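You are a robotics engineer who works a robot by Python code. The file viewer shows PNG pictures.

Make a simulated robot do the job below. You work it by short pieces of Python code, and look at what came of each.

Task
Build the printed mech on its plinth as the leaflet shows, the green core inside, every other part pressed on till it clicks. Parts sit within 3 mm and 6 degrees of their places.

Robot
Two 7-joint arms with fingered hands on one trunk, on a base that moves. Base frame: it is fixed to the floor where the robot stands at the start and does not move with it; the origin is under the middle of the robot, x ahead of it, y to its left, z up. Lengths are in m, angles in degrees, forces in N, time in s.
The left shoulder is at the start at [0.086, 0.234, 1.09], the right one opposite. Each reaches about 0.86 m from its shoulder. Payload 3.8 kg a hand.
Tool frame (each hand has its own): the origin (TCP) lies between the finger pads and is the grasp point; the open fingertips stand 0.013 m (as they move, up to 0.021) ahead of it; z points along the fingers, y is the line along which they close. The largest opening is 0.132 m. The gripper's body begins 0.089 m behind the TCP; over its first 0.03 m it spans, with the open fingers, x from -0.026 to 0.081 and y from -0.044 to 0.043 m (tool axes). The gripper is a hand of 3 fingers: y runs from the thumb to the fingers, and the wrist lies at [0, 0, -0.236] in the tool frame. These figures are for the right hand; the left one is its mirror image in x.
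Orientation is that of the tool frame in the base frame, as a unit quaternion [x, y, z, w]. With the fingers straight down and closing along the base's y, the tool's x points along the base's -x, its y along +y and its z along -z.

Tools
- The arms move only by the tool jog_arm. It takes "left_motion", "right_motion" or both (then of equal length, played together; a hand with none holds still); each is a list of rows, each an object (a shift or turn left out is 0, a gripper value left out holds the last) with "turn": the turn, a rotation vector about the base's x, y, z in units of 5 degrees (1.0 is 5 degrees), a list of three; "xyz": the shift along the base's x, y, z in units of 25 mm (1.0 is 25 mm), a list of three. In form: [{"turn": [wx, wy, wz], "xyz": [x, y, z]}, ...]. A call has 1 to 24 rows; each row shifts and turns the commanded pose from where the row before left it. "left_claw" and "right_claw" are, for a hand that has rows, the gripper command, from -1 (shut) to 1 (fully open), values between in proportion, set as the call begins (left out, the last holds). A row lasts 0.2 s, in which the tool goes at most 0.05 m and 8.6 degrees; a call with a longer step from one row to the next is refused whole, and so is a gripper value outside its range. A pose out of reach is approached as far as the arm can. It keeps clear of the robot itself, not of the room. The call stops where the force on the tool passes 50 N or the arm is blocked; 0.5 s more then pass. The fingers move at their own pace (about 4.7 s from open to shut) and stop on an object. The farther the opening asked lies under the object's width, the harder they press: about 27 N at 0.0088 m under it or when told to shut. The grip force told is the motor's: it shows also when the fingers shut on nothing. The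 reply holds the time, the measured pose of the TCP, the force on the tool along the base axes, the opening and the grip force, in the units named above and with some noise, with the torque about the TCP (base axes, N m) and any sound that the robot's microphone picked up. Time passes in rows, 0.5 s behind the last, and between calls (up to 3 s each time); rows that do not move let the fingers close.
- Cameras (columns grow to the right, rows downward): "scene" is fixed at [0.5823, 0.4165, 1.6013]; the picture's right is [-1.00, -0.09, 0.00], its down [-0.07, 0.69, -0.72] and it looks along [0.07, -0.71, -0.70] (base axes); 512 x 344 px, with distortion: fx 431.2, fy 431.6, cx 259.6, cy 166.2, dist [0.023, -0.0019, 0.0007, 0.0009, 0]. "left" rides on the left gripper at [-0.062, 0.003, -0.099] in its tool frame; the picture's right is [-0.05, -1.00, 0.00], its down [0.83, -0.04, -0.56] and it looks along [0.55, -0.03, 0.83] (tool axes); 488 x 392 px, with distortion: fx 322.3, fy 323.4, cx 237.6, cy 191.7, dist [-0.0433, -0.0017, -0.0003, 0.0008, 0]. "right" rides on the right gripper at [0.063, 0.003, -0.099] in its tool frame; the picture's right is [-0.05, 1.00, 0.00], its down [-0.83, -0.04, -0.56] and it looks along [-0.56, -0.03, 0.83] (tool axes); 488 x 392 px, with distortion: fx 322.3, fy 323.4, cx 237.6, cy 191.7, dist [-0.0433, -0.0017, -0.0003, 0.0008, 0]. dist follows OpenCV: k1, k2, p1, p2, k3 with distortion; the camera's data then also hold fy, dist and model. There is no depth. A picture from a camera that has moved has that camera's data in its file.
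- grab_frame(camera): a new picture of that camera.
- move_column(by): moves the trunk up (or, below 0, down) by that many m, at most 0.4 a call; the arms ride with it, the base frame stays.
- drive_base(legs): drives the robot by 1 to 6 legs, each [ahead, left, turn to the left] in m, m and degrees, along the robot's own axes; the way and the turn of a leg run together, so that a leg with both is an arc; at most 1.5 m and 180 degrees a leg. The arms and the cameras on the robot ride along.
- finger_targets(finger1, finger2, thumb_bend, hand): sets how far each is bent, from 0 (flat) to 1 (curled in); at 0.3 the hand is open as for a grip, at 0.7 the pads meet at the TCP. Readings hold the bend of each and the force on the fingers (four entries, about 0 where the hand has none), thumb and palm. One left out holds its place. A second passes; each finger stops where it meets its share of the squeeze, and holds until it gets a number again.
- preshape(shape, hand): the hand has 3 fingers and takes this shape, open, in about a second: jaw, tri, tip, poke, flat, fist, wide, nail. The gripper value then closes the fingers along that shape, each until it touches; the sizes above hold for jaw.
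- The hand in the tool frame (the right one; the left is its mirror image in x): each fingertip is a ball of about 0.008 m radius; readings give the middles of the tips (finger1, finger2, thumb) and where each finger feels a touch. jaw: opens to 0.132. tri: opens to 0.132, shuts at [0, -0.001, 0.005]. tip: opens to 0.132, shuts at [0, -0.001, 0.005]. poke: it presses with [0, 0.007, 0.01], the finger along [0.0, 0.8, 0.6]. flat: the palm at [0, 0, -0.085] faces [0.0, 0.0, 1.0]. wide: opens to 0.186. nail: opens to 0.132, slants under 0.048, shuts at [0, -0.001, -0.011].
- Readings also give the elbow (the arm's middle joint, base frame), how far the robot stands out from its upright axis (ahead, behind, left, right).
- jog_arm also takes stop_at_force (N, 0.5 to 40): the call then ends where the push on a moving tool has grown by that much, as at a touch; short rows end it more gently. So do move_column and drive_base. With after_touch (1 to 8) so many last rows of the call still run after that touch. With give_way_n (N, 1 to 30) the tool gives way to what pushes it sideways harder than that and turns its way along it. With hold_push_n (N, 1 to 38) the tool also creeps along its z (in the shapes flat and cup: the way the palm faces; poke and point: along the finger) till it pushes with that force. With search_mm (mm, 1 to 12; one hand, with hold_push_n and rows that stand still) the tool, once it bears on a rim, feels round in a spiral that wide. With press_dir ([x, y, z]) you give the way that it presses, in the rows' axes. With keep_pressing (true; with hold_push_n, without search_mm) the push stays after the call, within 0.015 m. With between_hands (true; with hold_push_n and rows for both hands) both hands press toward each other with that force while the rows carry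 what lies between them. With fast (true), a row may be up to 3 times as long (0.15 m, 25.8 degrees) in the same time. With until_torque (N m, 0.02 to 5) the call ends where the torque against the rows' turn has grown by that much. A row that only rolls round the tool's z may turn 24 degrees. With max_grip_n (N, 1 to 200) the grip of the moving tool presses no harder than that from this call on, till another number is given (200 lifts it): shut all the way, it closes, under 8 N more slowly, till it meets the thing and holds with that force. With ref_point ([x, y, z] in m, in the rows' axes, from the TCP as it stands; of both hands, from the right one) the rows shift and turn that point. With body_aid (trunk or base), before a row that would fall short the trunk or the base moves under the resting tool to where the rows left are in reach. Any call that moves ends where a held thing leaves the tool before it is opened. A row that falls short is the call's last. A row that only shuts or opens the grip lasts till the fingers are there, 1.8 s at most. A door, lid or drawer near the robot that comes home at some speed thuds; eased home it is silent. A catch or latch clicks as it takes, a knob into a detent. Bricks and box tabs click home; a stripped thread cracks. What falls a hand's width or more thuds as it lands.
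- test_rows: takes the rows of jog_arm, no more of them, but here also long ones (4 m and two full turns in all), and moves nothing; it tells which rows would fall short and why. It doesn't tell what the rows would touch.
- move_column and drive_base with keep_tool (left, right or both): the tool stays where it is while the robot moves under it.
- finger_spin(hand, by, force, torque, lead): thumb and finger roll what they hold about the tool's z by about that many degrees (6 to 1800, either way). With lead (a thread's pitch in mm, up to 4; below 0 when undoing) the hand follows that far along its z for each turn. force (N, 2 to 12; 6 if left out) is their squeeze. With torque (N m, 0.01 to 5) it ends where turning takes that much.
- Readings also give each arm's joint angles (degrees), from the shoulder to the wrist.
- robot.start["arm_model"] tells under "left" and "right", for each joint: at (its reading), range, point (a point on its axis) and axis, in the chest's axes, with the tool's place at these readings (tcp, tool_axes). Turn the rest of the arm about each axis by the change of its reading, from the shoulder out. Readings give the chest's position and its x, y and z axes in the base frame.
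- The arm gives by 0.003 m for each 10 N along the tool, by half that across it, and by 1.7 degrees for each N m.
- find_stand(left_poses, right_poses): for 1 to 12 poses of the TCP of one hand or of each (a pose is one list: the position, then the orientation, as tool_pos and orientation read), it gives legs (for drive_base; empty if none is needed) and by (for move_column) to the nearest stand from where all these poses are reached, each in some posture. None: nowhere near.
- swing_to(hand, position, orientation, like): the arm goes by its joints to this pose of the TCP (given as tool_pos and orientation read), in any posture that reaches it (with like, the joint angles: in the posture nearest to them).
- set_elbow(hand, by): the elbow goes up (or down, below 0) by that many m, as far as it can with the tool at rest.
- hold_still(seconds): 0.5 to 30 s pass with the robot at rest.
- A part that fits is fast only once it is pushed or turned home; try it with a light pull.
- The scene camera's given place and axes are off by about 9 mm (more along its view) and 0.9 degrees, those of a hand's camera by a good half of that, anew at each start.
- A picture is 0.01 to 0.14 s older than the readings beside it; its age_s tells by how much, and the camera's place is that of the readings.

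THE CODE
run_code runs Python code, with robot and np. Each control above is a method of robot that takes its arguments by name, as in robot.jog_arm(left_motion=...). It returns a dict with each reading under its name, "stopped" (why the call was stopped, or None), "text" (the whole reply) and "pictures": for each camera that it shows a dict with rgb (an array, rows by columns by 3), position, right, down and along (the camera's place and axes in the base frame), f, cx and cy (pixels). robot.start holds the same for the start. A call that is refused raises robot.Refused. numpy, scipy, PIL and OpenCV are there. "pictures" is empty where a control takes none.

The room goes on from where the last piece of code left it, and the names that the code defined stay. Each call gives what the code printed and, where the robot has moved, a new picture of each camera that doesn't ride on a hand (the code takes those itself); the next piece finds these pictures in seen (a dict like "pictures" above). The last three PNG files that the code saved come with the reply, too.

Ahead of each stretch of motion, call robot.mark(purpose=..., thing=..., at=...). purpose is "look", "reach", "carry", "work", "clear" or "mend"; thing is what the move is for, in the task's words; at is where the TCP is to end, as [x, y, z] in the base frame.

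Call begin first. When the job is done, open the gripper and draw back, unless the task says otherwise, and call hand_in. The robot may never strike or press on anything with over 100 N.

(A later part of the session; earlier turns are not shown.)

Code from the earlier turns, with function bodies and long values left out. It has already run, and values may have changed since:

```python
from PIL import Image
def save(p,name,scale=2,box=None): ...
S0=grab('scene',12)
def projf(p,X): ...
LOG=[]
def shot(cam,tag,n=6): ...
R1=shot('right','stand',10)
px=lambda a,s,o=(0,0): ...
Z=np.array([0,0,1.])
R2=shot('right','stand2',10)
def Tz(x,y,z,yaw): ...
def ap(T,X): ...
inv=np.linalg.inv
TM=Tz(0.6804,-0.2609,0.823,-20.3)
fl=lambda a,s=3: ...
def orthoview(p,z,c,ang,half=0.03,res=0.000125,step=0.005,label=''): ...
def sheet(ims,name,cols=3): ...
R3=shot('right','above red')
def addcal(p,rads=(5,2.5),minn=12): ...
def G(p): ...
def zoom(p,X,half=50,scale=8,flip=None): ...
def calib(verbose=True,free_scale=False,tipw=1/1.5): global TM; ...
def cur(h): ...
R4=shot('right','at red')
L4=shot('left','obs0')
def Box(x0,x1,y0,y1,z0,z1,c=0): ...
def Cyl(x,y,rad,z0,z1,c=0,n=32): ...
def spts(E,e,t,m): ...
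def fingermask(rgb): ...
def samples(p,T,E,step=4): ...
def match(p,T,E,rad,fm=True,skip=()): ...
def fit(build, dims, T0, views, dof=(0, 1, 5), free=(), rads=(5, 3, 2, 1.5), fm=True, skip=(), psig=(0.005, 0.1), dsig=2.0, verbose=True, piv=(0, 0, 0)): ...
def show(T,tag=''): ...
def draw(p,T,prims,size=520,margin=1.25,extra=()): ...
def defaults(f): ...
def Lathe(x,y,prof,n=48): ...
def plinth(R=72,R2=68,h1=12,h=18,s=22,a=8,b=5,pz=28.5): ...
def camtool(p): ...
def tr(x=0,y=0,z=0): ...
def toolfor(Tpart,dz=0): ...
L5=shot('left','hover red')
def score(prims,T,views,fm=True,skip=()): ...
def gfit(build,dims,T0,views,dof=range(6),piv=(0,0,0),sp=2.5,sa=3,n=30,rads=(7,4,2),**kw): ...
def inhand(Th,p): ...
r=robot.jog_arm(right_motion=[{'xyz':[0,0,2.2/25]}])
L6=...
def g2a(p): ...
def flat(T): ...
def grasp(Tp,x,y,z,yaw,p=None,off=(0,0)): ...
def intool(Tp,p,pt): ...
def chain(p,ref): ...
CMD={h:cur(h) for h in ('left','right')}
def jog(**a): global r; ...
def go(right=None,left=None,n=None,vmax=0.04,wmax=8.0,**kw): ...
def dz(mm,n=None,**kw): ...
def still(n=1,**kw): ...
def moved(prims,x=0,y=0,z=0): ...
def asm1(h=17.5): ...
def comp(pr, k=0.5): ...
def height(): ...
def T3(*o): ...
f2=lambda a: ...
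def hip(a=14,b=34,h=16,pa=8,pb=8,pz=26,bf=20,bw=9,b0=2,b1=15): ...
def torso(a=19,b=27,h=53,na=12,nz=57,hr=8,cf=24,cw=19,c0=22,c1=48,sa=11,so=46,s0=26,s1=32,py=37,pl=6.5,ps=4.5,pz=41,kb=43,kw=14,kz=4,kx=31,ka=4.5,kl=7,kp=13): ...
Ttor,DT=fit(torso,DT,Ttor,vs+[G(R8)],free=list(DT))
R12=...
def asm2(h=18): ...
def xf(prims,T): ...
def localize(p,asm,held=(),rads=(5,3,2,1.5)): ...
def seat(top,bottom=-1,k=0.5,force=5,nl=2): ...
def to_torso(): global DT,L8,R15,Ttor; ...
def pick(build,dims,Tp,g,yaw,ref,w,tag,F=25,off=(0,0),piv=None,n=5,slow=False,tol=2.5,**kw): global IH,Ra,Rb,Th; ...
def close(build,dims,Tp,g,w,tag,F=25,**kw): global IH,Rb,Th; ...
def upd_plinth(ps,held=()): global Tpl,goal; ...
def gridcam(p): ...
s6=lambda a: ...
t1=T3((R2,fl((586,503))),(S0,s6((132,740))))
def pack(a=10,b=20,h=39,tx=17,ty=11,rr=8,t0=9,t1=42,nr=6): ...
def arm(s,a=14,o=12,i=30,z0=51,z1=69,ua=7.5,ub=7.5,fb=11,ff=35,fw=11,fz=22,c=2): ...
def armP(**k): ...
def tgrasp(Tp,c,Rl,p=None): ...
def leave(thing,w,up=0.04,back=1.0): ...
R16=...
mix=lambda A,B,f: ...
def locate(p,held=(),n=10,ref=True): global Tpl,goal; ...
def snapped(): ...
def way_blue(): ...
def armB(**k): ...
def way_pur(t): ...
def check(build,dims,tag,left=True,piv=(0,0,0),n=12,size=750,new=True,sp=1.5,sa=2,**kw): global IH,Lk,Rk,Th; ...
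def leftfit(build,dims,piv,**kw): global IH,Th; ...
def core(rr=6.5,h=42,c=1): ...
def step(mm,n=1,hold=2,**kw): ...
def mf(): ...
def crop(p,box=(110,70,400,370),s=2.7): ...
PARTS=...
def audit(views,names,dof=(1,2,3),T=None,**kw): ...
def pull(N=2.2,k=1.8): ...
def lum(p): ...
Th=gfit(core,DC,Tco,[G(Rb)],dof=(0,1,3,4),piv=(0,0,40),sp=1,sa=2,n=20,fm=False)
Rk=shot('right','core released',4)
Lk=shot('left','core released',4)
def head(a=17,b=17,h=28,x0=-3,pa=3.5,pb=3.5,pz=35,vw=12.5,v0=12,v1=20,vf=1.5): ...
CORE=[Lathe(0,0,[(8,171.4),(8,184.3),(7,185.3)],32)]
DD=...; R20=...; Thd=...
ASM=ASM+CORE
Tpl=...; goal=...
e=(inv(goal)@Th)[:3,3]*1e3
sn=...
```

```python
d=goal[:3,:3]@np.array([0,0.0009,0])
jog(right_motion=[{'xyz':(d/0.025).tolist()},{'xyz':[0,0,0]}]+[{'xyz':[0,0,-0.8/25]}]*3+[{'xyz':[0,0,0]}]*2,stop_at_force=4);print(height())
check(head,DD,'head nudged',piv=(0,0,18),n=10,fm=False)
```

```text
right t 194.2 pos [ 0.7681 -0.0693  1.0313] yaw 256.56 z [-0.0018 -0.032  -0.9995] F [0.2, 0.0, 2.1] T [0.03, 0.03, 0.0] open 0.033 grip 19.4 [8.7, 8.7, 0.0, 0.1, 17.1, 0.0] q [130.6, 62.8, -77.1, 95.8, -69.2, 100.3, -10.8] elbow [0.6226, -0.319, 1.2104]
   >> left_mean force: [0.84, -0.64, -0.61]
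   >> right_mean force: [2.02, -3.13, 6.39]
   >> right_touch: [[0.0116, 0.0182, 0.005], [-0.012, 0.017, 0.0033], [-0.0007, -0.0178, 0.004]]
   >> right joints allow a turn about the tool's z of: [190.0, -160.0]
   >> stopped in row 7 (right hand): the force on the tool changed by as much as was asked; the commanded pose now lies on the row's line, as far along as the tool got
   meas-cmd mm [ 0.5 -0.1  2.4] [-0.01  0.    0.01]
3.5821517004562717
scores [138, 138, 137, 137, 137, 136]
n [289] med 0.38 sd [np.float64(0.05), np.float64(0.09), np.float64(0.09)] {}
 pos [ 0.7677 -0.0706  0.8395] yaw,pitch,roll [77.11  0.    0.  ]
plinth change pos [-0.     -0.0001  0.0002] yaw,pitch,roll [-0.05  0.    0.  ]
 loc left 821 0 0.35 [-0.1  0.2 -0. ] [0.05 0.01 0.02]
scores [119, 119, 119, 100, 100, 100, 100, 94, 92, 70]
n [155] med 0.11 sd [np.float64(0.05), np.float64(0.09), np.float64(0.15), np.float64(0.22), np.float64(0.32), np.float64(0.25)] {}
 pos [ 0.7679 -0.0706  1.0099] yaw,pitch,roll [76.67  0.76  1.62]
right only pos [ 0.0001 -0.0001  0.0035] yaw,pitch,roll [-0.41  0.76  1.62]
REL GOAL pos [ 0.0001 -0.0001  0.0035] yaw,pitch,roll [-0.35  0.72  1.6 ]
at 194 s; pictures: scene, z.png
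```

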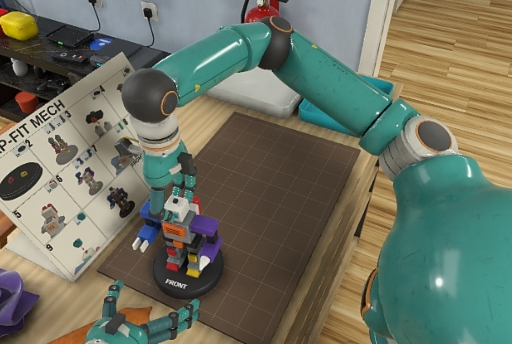

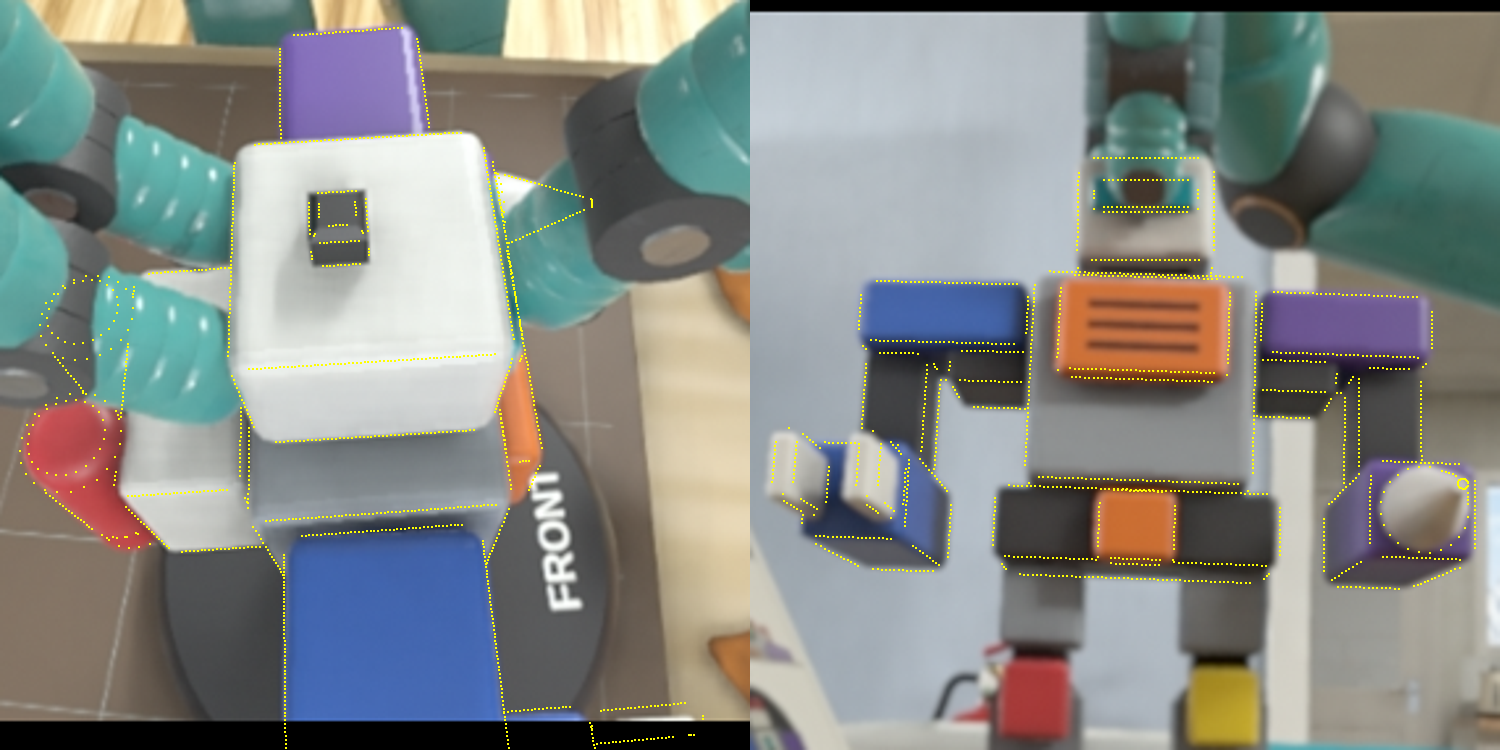

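```python
Lh=[p for p in LOG if p['tag']=='head over core' and p['cam']=='left'][0]
Tq=Tz(0.7697,-0.0705,1.0297,77.25)
Tq,_=fit(head,DD,Tq,[G(Lh)],dof=(1,2),fm=False)
def sock(x0=-12,x1=12,y0=-12,y1=12): return head(**DD)[:1]+[Box(x0,x1,y0,y1,-0.01,0)]+xf(CORE,inv(Tq)@Tpl)
T,d=fit(sock,defaults(sock),Tq,[G(Lh)],dof=(1,2),free=['x0','x1','y0','y1'],fm=False,skip=[2])
def neck(x0=-11.7,x1=11.7,y0=-11.7,y1=11.7,c=0.7,hr=8.2,h=52,nz=57): return [Box(-19,19,-27,27,0,h,1.3),Box(x0,x1,y0,y1,h-2,nz,c),Cyl(0,0,hr,nz,nz+0.01)]
Rt=[p for p in LOG if p['tag']=='at torso'][0]
T2,d2=fit(neck,defaults(neck),flat(Ttor),[G(p) for p in (Rt,R15,R12,R4)],free=list(defaults(neck)))
sheet([orthoview(G(Lh),Tq[2,3],Tq[:3,3],77.25,half=0.025,res=0.025/250),draw(G(Lh),T,sock(**d),500),draw(G(Rt),T2,neck(**d2)[1:],500),zoom(G(Rt),ap(T2,[0,0,0.055]),50,5)[0].rotate(180),zoom(G(R12),ap(T2,[0,0,0.055]),36,7)[0].rotate(180),zoom(G(Lk),ap(goal,[0,0,0.012]),36,7)[0].rotate(180)],'o.png')
```

```text
n [63] med 0.35 sd [np.float64(0.19), np.float64(0.27)] {}
 pos [ 0.7695 -0.0705  1.03  ] yaw,pitch,roll [77.25  0.    0.  ]
n [69] med 0.25 sd [np.float64(0.23), np.float64(0.34)] {'x0': -15.1, 'x1': 9.9, 'y0': -12.4, 'y1': 11.4}
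 pos [ 0.7696 -0.0705  1.0303] yaw,pitch,roll [77.25  0.    0.  ]
n [269, 209, 188, 154] med 0.23 sd [np.float64(0.02), np.float64(0.04), np.float64(0.1)] {'x0': -11.9, 'x1': 11.9, 'y0': -12.3, 'y1': 11.9, 'c': 0.8, 'hr': 8.2, 'h': 51.4, 'nz': 57.1}
 pos [ 0.6424 -0.4096  0.8395] yaw,pitch,roll [-52.64   0.     0.  ]
at 194 s; pictures: o.png
```

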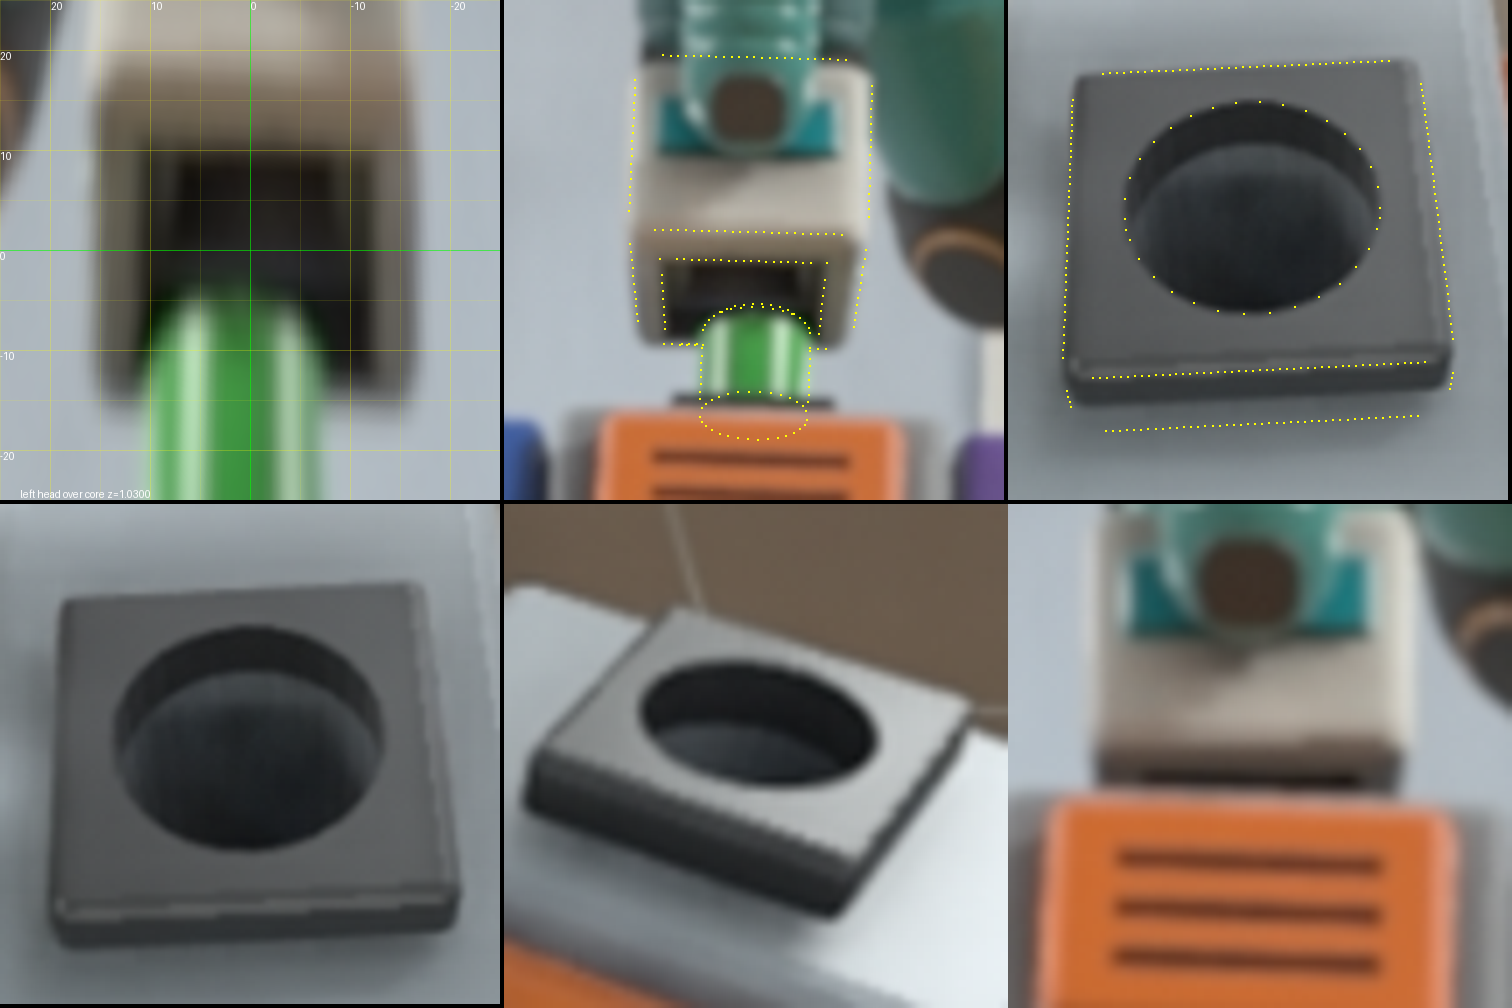

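```python
jog(right_motion=[{'xyz':[0,0,0]}]*8,hold_push_n=9,give_way_n=1.5,press_dir=[0,0,-1]);print(height());CMD['right']=cur('right')
check(head,DD,'head pushed',piv=(0,0,18),n=10,fm=False)
```

```text
right t 195.9 pos [ 0.7678 -0.0688  1.0258] yaw 256.67 z [ 0.0022 -0.0325 -0.9995] F [-1.5, -1.0, 8.7] T [0.02, -0.04, 0.02] open 0.0334 grip 18.3 [9.3, 9.1, 0.0, 0.0, 17.5, 0.1] q [130.1, 62.8, -77.2, 96.4, -69.7, 99.7, -10.6] elbow [0.6277, -0.3197, 1.2092]
   >> left_mean force: [0.02, -0.07, -0.03]
   >> right_mean force: [-0.4, -0.6, 5.03]
   >> right_touch: [[0.011, 0.0193, 0.0051], [-0.0123, 0.0194, 0.0045], [0.0, -0.0174, 0.0029]]
   >> right joints allow a turn about the tool's z of: [190.0, -160.0]
   >> heard: snap
   meas-cmd mm [-0.7  1.4 -5.1] [ 0.01 -0.18 -0.04]
-1.6002453736724578
scores [135, 135, 135, 135, 120, 72]
n [295] med 0.42 sd [np.float64(0.05), np.float64(0.07), np.float64(0.08)] {}
 pos [ 0.7676 -0.0706  0.8395] yaw,pitch,roll [77.21  0.    0.  ]
plinth change pos [-0.0001  0.0001  0.0002] yaw,pitch,roll [0.1 0.  0. ]
 loc left 809 0 0.35 [-0.4  0.2  0. ] [0.02 0.05 0.12]
scores [83, 70, 69, 66, 59, 59, 49, 45, 37, 34]
n [128] med 0.13 sd [np.float64(0.07), np.float64(0.15), np.float64(0.22), np.float64(0.48), np.float64(0.44), np.float64(0.35)] {}
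 pos [ 0.7671 -0.0703  1.0056] yaw,pitch,roll [76.44 -0.08  3.03]
right only pos [ 0.0003  0.0006 -0.001 ] yaw,pitch,roll [-0.75 -0.08  3.03]
REL GOAL pos [ 0.0003  0.0009 -0.0012] yaw,pitch,roll [-0.64 -0.13  3.28]
at 196 s; pictures: scene, z.png
```

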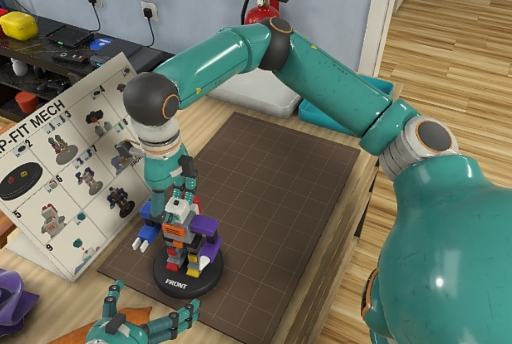

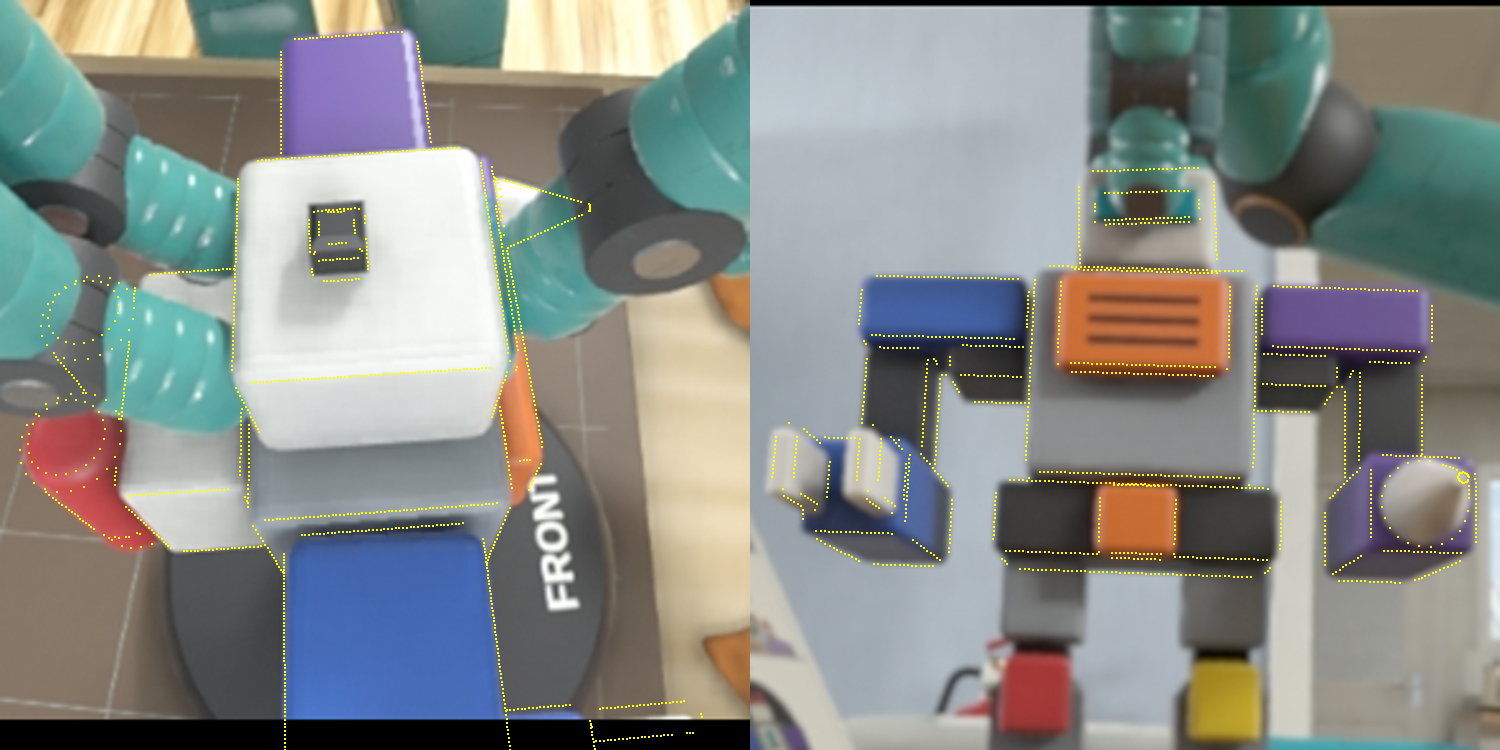

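```python
IH=inhand(goal,Rk);check(head,DD,'',piv=(0,0,18),n=10,fm=False,new=False,sp=0.7,sa=1)
step(5,3)
for i in range(4):
    if 'pop' in r['text'] or r['right_mean force'][2]<-1.5: break
    step(min(max((r['right_mean force'][2]+1.5)/2.2,0.6),2))
def leafview(p,c,half,sc):
    return Image.fromarray((p['rgb'].clip(0,255)).astype(np.uint8)).crop((int(c[0]-half),int(c[1]-half),int(c[0]+half),int(c[1]+half))).resize((2*half*sc,)*2,Image.BICUBIC).rotate(180)
Xa=T3((R2,fl((884,423))),(R3,f2((476,68))));Xb=T3((R2,fl((646,295))),(L4,f2((88,544))));Xc=T3((R2,fl((448,301))),(S0,px((468,1220),6,(0,40))))
ims=[leafview(R15,projf(G(R15),Xa)[0],30,8),leafview(R3,projf(G(R3),Xa)[0],24,10),leafview(L4,projf(G(L4),Xb)[0],20,12),leafview(R2,projf(G(R2),Xc)[0]-[0,6],20,12),leafview(R2,projf(G(R2),Xb)[0],15,16),leafview(S0,projf(G(S0),Xc)[0],20,12).rotate(180)]
sheet(ims,'o.png')
sheet([zoom(G(p),t1-0.008*Z,hh,240//hh)[0].rotate(180) for p,hh in ((R16,48),(L4,24),(R3,20),(R2,20),(L6,24),(R1,20))],'g.png')
```

```text
scores [141, 141, 141, 141, 141, 140]
n [282] med 0.4 sd [np.float64(0.04), np.float64(0.09), np.float64(0.08)] {}
 pos [ 0.7677 -0.0706  0.8395] yaw,pitch,roll [77.16  0.    0.  ]
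plinth change pos [ 0.      0.     -0.0004] yaw,pitch,roll [0. 0. 0.]
 loc left 821 0 0.37 [-0.4  0.2 -0.3] [0.02 0.03 0.12]
scores [120, 119, 119, 119, 119, 119, 119, 98, 95, 95]
n [160] med 0.1 sd [np.float64(0.05), np.float64(0.09), np.float64(0.15), np.float64(0.23), np.float64(0.32), np.float64(0.26)] {}
 pos [ 0.7678 -0.0705  1.0055] yaw,pitch,roll [76.73  0.07  0.03]
right only pos [ 0.0001 -0.0001 -0.0007] yaw,pitch,roll [-0.47  0.07  0.03]
REL GOAL pos [ 0.0001  0.     -0.0009] yaw,pitch,roll [-0.25  0.25 -0.07]
right t 197.2 pos [ 0.7678 -0.0699  1.027 ] yaw 256.67 z [ 0.     -0.0342 -0.9994] F [-0.2, -1.1, 0.8] T [-0.02, 0.0, 0.0] open 0.0327 grip 17.6 [8.7, 8.2, 0.0, 0.1, 16.4, 0.1] q [130.1, 62.7, -77.1, 96.3, -69.5, 99.9, -10.5] elbow [0.6269, -0.3174, 1.2122]
   >> left_mean force: [0.3, 0.11, 0.21]
   >> right_mean force: [-0.53, -1.27, 0.58]
   >> right_touch: [[0.0117, 0.0192, 0.0049], [-0.0118, 0.0196, 0.0054], [0.0003, -0.0171, 0.0028]]
   >> right joints allow a turn about the tool's z of: [190.0, -160.0]
   meas-cmd mm [ 1.1 -1.1 -4.6] [-0.    0.05  0.08]
   height -0.6
right t 197.9 pos [ 0.7679 -0.07    1.0274] yaw 256.67 z [ 0.0003 -0.0322 -0.9995] F [-0.8, 0.0, -1.7] T [-0.02, 0.0, 0.01] open 0.0327 grip 16.6 [8.2, 7.7, 0.0, 0.1, 15.5, 0.0] q [130.2, 62.8, -77.0, 96.3, -69.5, 100.0, -10.5] elbow [0.6269, -0.3174, 1.2122]
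   >> left_mean force: [0.02, 0.06, -0.4]
   >> right_mean force: [-0.37, -0.49, -0.84]
   >> right_touch: [[0.0112, 0.0191, 0.0051], [-0.0119, 0.0192, 0.005], [0.0001, -0.0176, 0.0038]]
   >> right joints allow a turn about the tool's z of: [190.0, -160.0]
   meas-cmd mm [ 1.1 -1.2 -5.2] [0.03 0.1  0.06]
   height -0.2
right t 198.6 pos [ 0.7679 -0.07    1.0274] yaw 256.67 z [ 0.0022 -0.0325 -0.9995] F [-0.6, 0.5, -2.3] T [0.0, 0.0, -0.04] open 0.0327 grip 16.6 [8.2, 7.7, 0.0, 0.0, 15.6, 0.0] q [130.2, 62.8, -77.0, 96.3, -69.5, 100.0, -10.5] elbow [0.6269, -0.3174, 1.2122]
   >> left_mean force: [-0.28, 0.02, 0.11]
   >> right_mean force: [-0.12, -0.09, -2.46]
   >> right_touch: [[0.0107, 0.019, 0.0035], [-0.0123, 0.0191, 0.0052], [0.0002, -0.0165, 0.0047]]
   >> right joints allow a turn about the tool's z of: [190.0, -160.0]
   meas-cmd mm [ 1.1 -1.2 -5.8] [0.04 0.07 0.06]
   height -0.1
[ 0.8903 -0.3382  0.8749] h 35.4 [[0.0, -0.0], [-0.0, 0.0]]
[ 0.9604 -0.2056  0.9082] h 68.7 [[-0.0, -0.0], [0.0, 0.0]]
[ 0.9922 -0.0798  0.8806] h 41.1 [[0.1, -0.3], [-0.2, -0.2]]
at 199 s; pictures: scene, z.png, o.png, g.png
```

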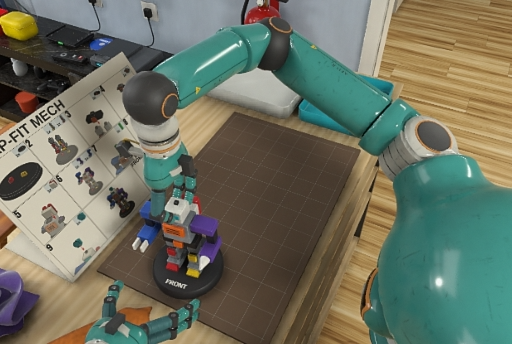

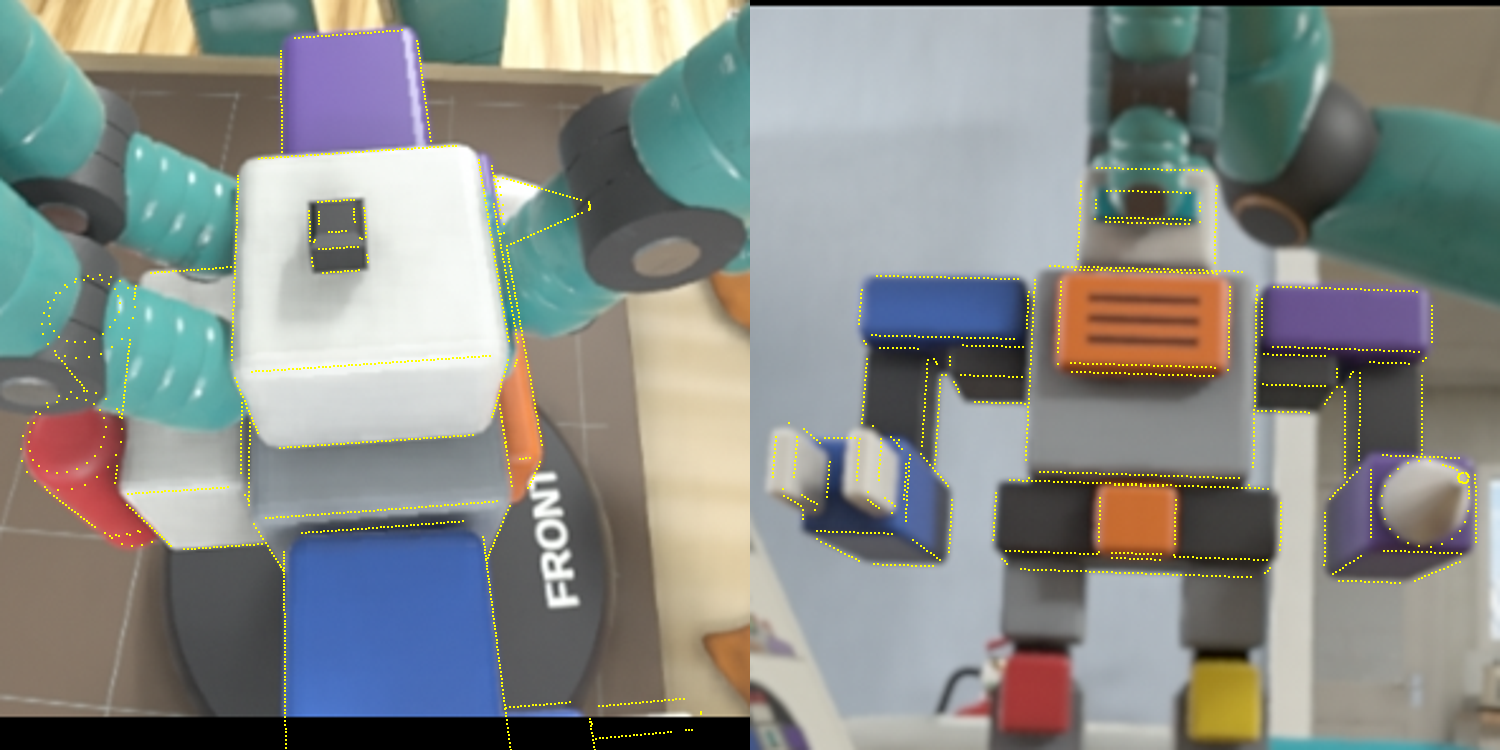

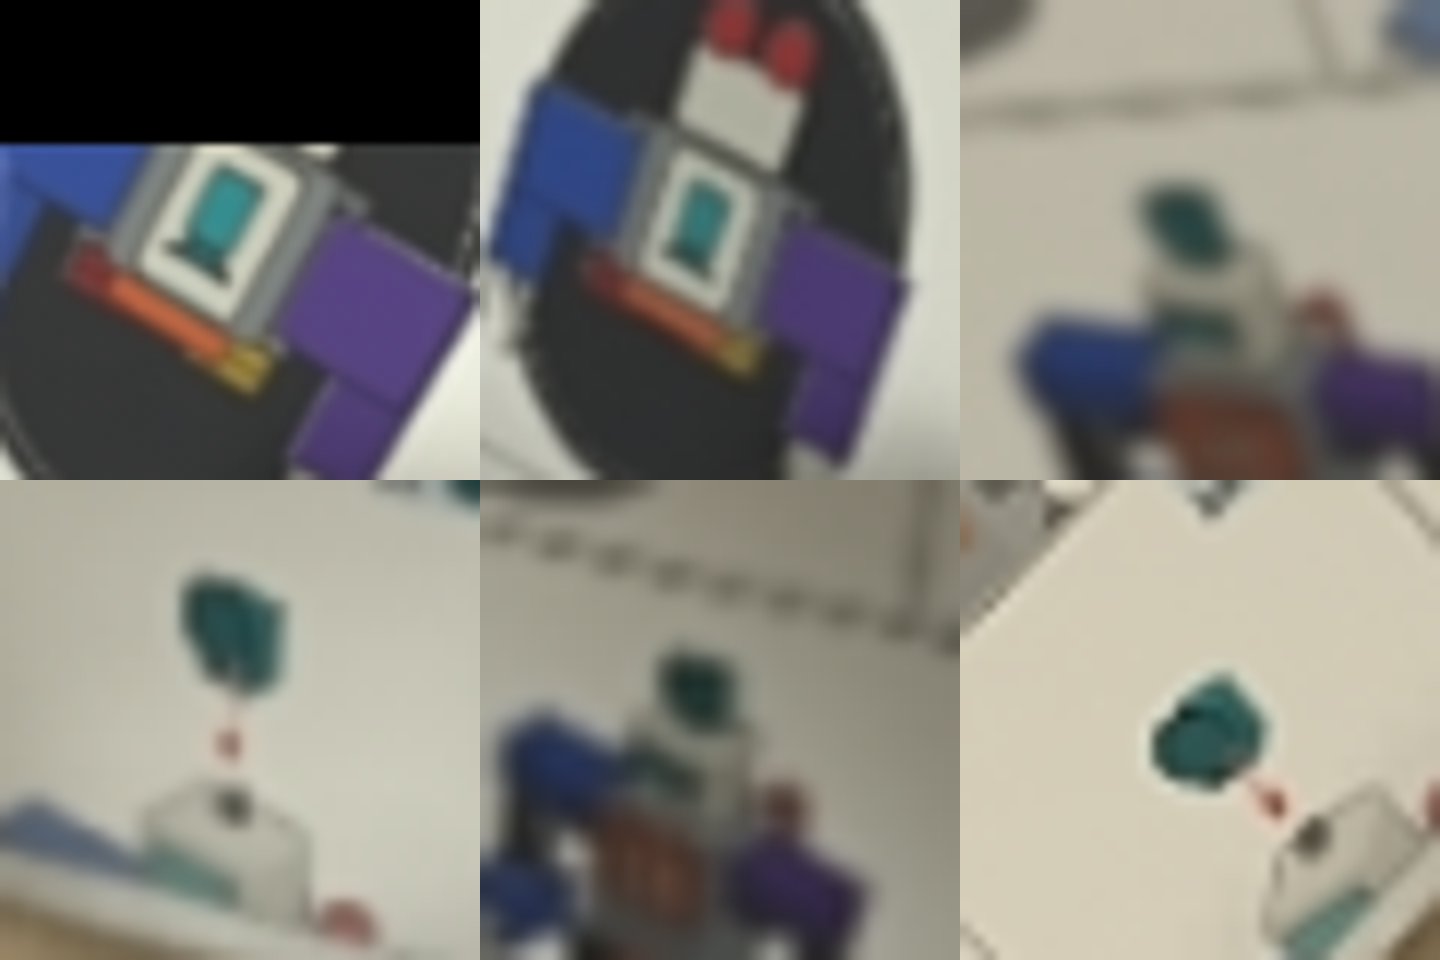

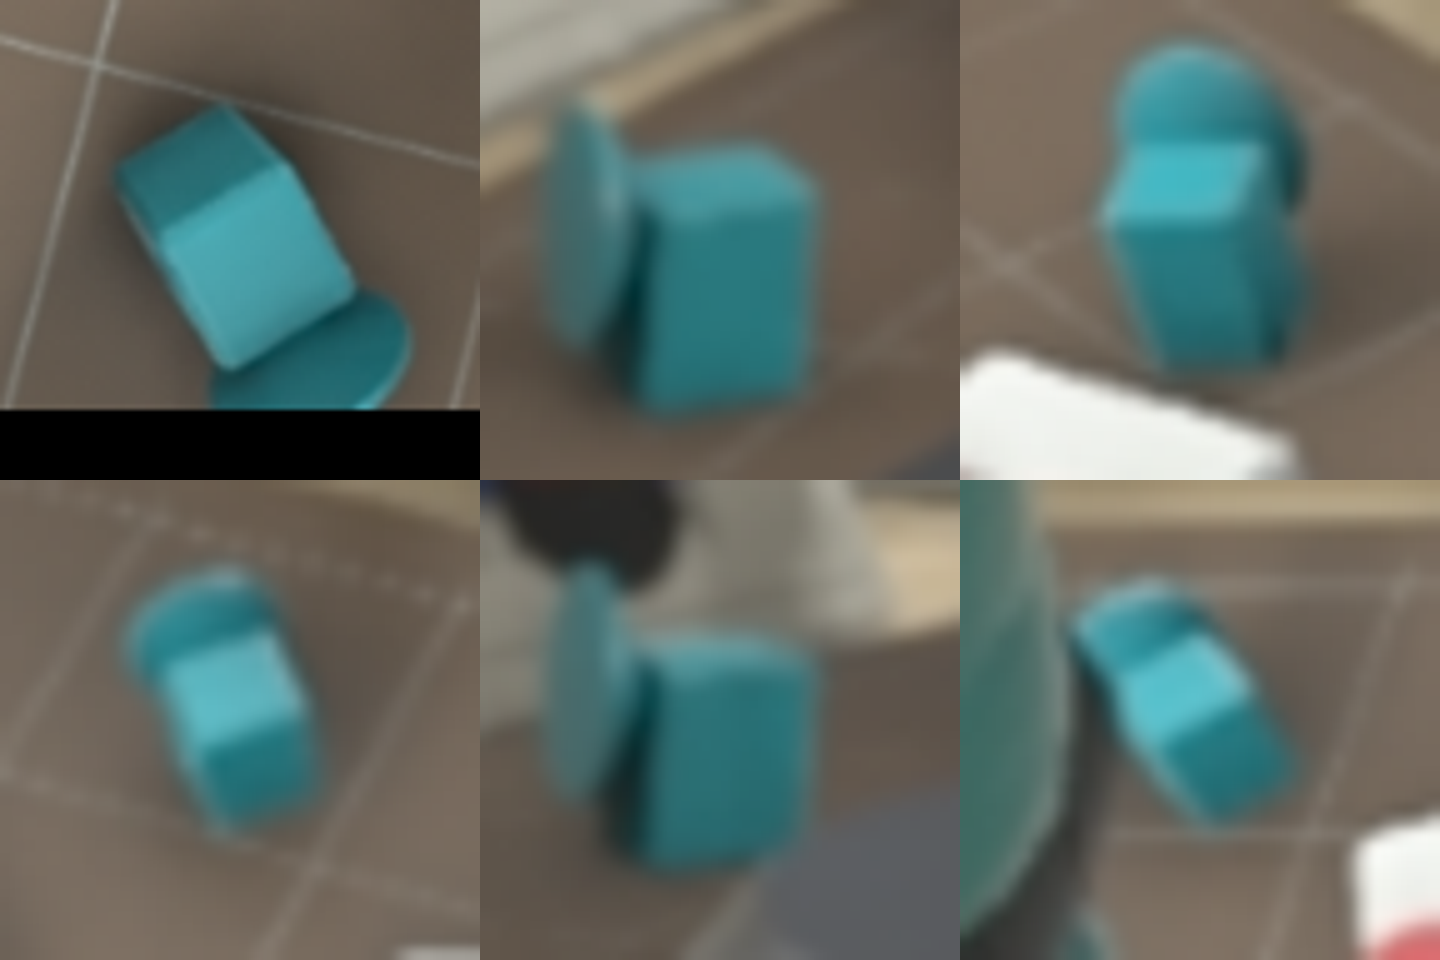

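```python
def dish(a=8,b=8,h=22,r0=3,r1=12,x1=13,x2=14,zc=20):
    V,c=Lathe(0,0,[(r0,a),(r1,x1),(r1,x2)],28);return [Box(-a,a,-b,b,0,h,0.8),(V[...,[2,0,1]]+[0,0,zc],0)]
vs=[G(p) for p in (R16,L4,R3,R2,L5,R1)];DS=defaults(dish)
Tds=gfit(dish,DS,Tz(0.847,-0.174,TM[2,3],28),vs,dof=(0,1,5),n=10,sp=1,fm=False)
for i in range(2): Tds,DS=fit(dish,DS,Tds,vs,free=list(DS),fm=False)
ims=[draw(p,Tds,dish(**DS),380) for p in vs[:3]]
ASM=ASM[:-1]+moved(head(**DD),0,0,165.8);PARTS['head']=moved(head(**DD),0,0,165.8)
leave('head',0.048,back=1.0);CMD['right']=cur('right')
p0,Rc=CMD['right'];pg,Rg=grasp(Tds,3.8,0,20,180)
if 'heard' not in r['text'] and r['right_opening']>0.043:
    robot.mark(purpose='reach',thing='teal dish',at=pg.tolist())
    way=[(p0+0.045*Z,Rc),(np.r_[pg[:2]+[0,-0.005],p0[2]+0.035],Rg),(pg+0.04*Z,Rg)]
    if go(right=way+[(pg,Rg)],test=True,vmax=0.03):
        go(right=way,vmax=0.03)
        R21=shot('right','above dish');L14=shot('left','head done');addcal(R21);calib(False)
        Tds,DS=fit(dish,DS,flat(Tds),[G(p) for p in (R21,R16,L4,R3,R2,L5)],free=list(DS),fm=False)
        print(intool(Tds,R21,(3.8,0,20)));ims.append(draw(G(R21),Tds,dish(**DS),380))
        save(R21['rgb'][::-1,::-1],'r.png',2);save(L14['rgb'][::-1,::-1],'l.png',2)
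sheet(ims,'z.png',4)
```

```text
scores [122, 118, 118, 118, 118, 118, 118, 118, 118, 118]
n [41, 48, 44, 56, 35, 53] med 0.55 sd [np.float64(0.14), np.float64(0.12), np.float64(0.77)] {}
 pos [ 0.846  -0.1746  0.8395] yaw,pitch,roll [24.94  0.    0.  ]
n [50, 67, 51, 47, 68, 45] med 0.26 sd [np.float64(0.18), np.float64(0.1), np.float64(0.69)] {'a': 8.0, 'b': 8.1, 'h': 19.5, 'r0': 0.8, 'r1': 10.9, 'x1': 12.7, 'x2': 12.6, 'zc': 17.4}
 pos [ 0.8481 -0.1734  0.8395] yaw,pitch,roll [25.51  0.    0.  ]
n [48, 82, 43, 39, 83, 36] med 0.25 sd [np.float64(0.16), np.float64(0.1), np.float64(0.59)] {'a': 8.0, 'b': 8.1, 'h': 19.6, 'r0': 0.9, 'r1': 11.0, 'x1': 12.7, 'x2': 12.6, 'zc': 17.1}
 pos [ 0.8481 -0.1734  0.8395] yaw,pitch,roll [25.48  0.    0.  ]
right t 200.2 pos [ 0.7687 -0.0696  1.0261] yaw 256.67 z [ 0.0022 -0.0325 -0.9995] F [0.1, 0.5, 0.5] T [-0.01, 0.01, -0.01] open 0.0479 grip 0.1 [0.0, 0.0, 0.0, 0.0, 0.1, 0.0] q [130.0, 62.8, -77.0, 96.4, -69.6, 99.9, -10.5] elbow [0.6229, -0.3191, 1.2111]
   >> left_mean force: [-0.1, 0.11, 0.48]
   >> right_mean force: [-0.12, -0.11, 0.16]
   >> right joints allow a turn about the tool's z of: [190.0, -160.0]
   meas-cmd mm [ 0.4 -1.1 -5.4] [0.03 0.15 0.06]
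16 every row is in reach
right fingertips at the last pose, as now bent (base frame): [[0.829, -0.197, 0.855], [0.818, -0.176, 0.855], [0.881, -0.159, 0.856]]
right t 203.6 pos [ 0.8516 -0.173   0.9007] yaw 205.32 z [ 0.0021  0.0034 -1.    ] F [-0.1, 0.9, -0.2] T [-0.01, 0.01, 0.02] open 0.0479 grip 0.1 [0.0, 0.1, 0.0, 0.0, 0.1, 0.0] q [117.7, 68.7, -86.6, 85.8, -77.2, 85.0, 18.8] elbow [0.6182, -0.3617, 1.1563]
   >> right joints allow a turn about the tool's z of: [150.0, -190.0]
   meas-cmd mm [ 0.5 -1.2 -0.1] [ 0.07  0.03 -0.13]
above dish 20 0.052 [0.3 0.4 0.1] [ 0.1   0.04 -0.02]
mat [  0.6714  -0.2564   0.8394 -20.6371   0.    ] [0.0001 0.0001 0.0004 0.0297 0.    ] cost 93.9
scene [  5.4 -13.6   8.6] [-0.38  0.09 -0.04] [1.  1.1 0.7]
right [1.2 3.4 5.7] [-0.02  0.41  0.18] [0.1 0.2 0.4]
left [-0.1  2.9 -3.5] [-0.01  0.01  0.28] [0.4 0.5 0.3]
n [74, 49, 86, 43, 39, 83] med 0.25 sd [np.float64(0.09), np.float64(0.08), np.float64(0.43)] {'a': 8.0, 'b': 8.0, 'h': 19.6, 'r0': 0.8, 'r1': 10.9, 'x1': 13.1, 'x2': 12.8, 'zc': 17.0}
 pos [ 0.848  -0.1734  0.8394] yaw,pitch,roll [24.65  0.    0.  ]
[-0.81  0.55 40.17]
at 204 s; pictures: scene, r.png, l.png, z.png
```

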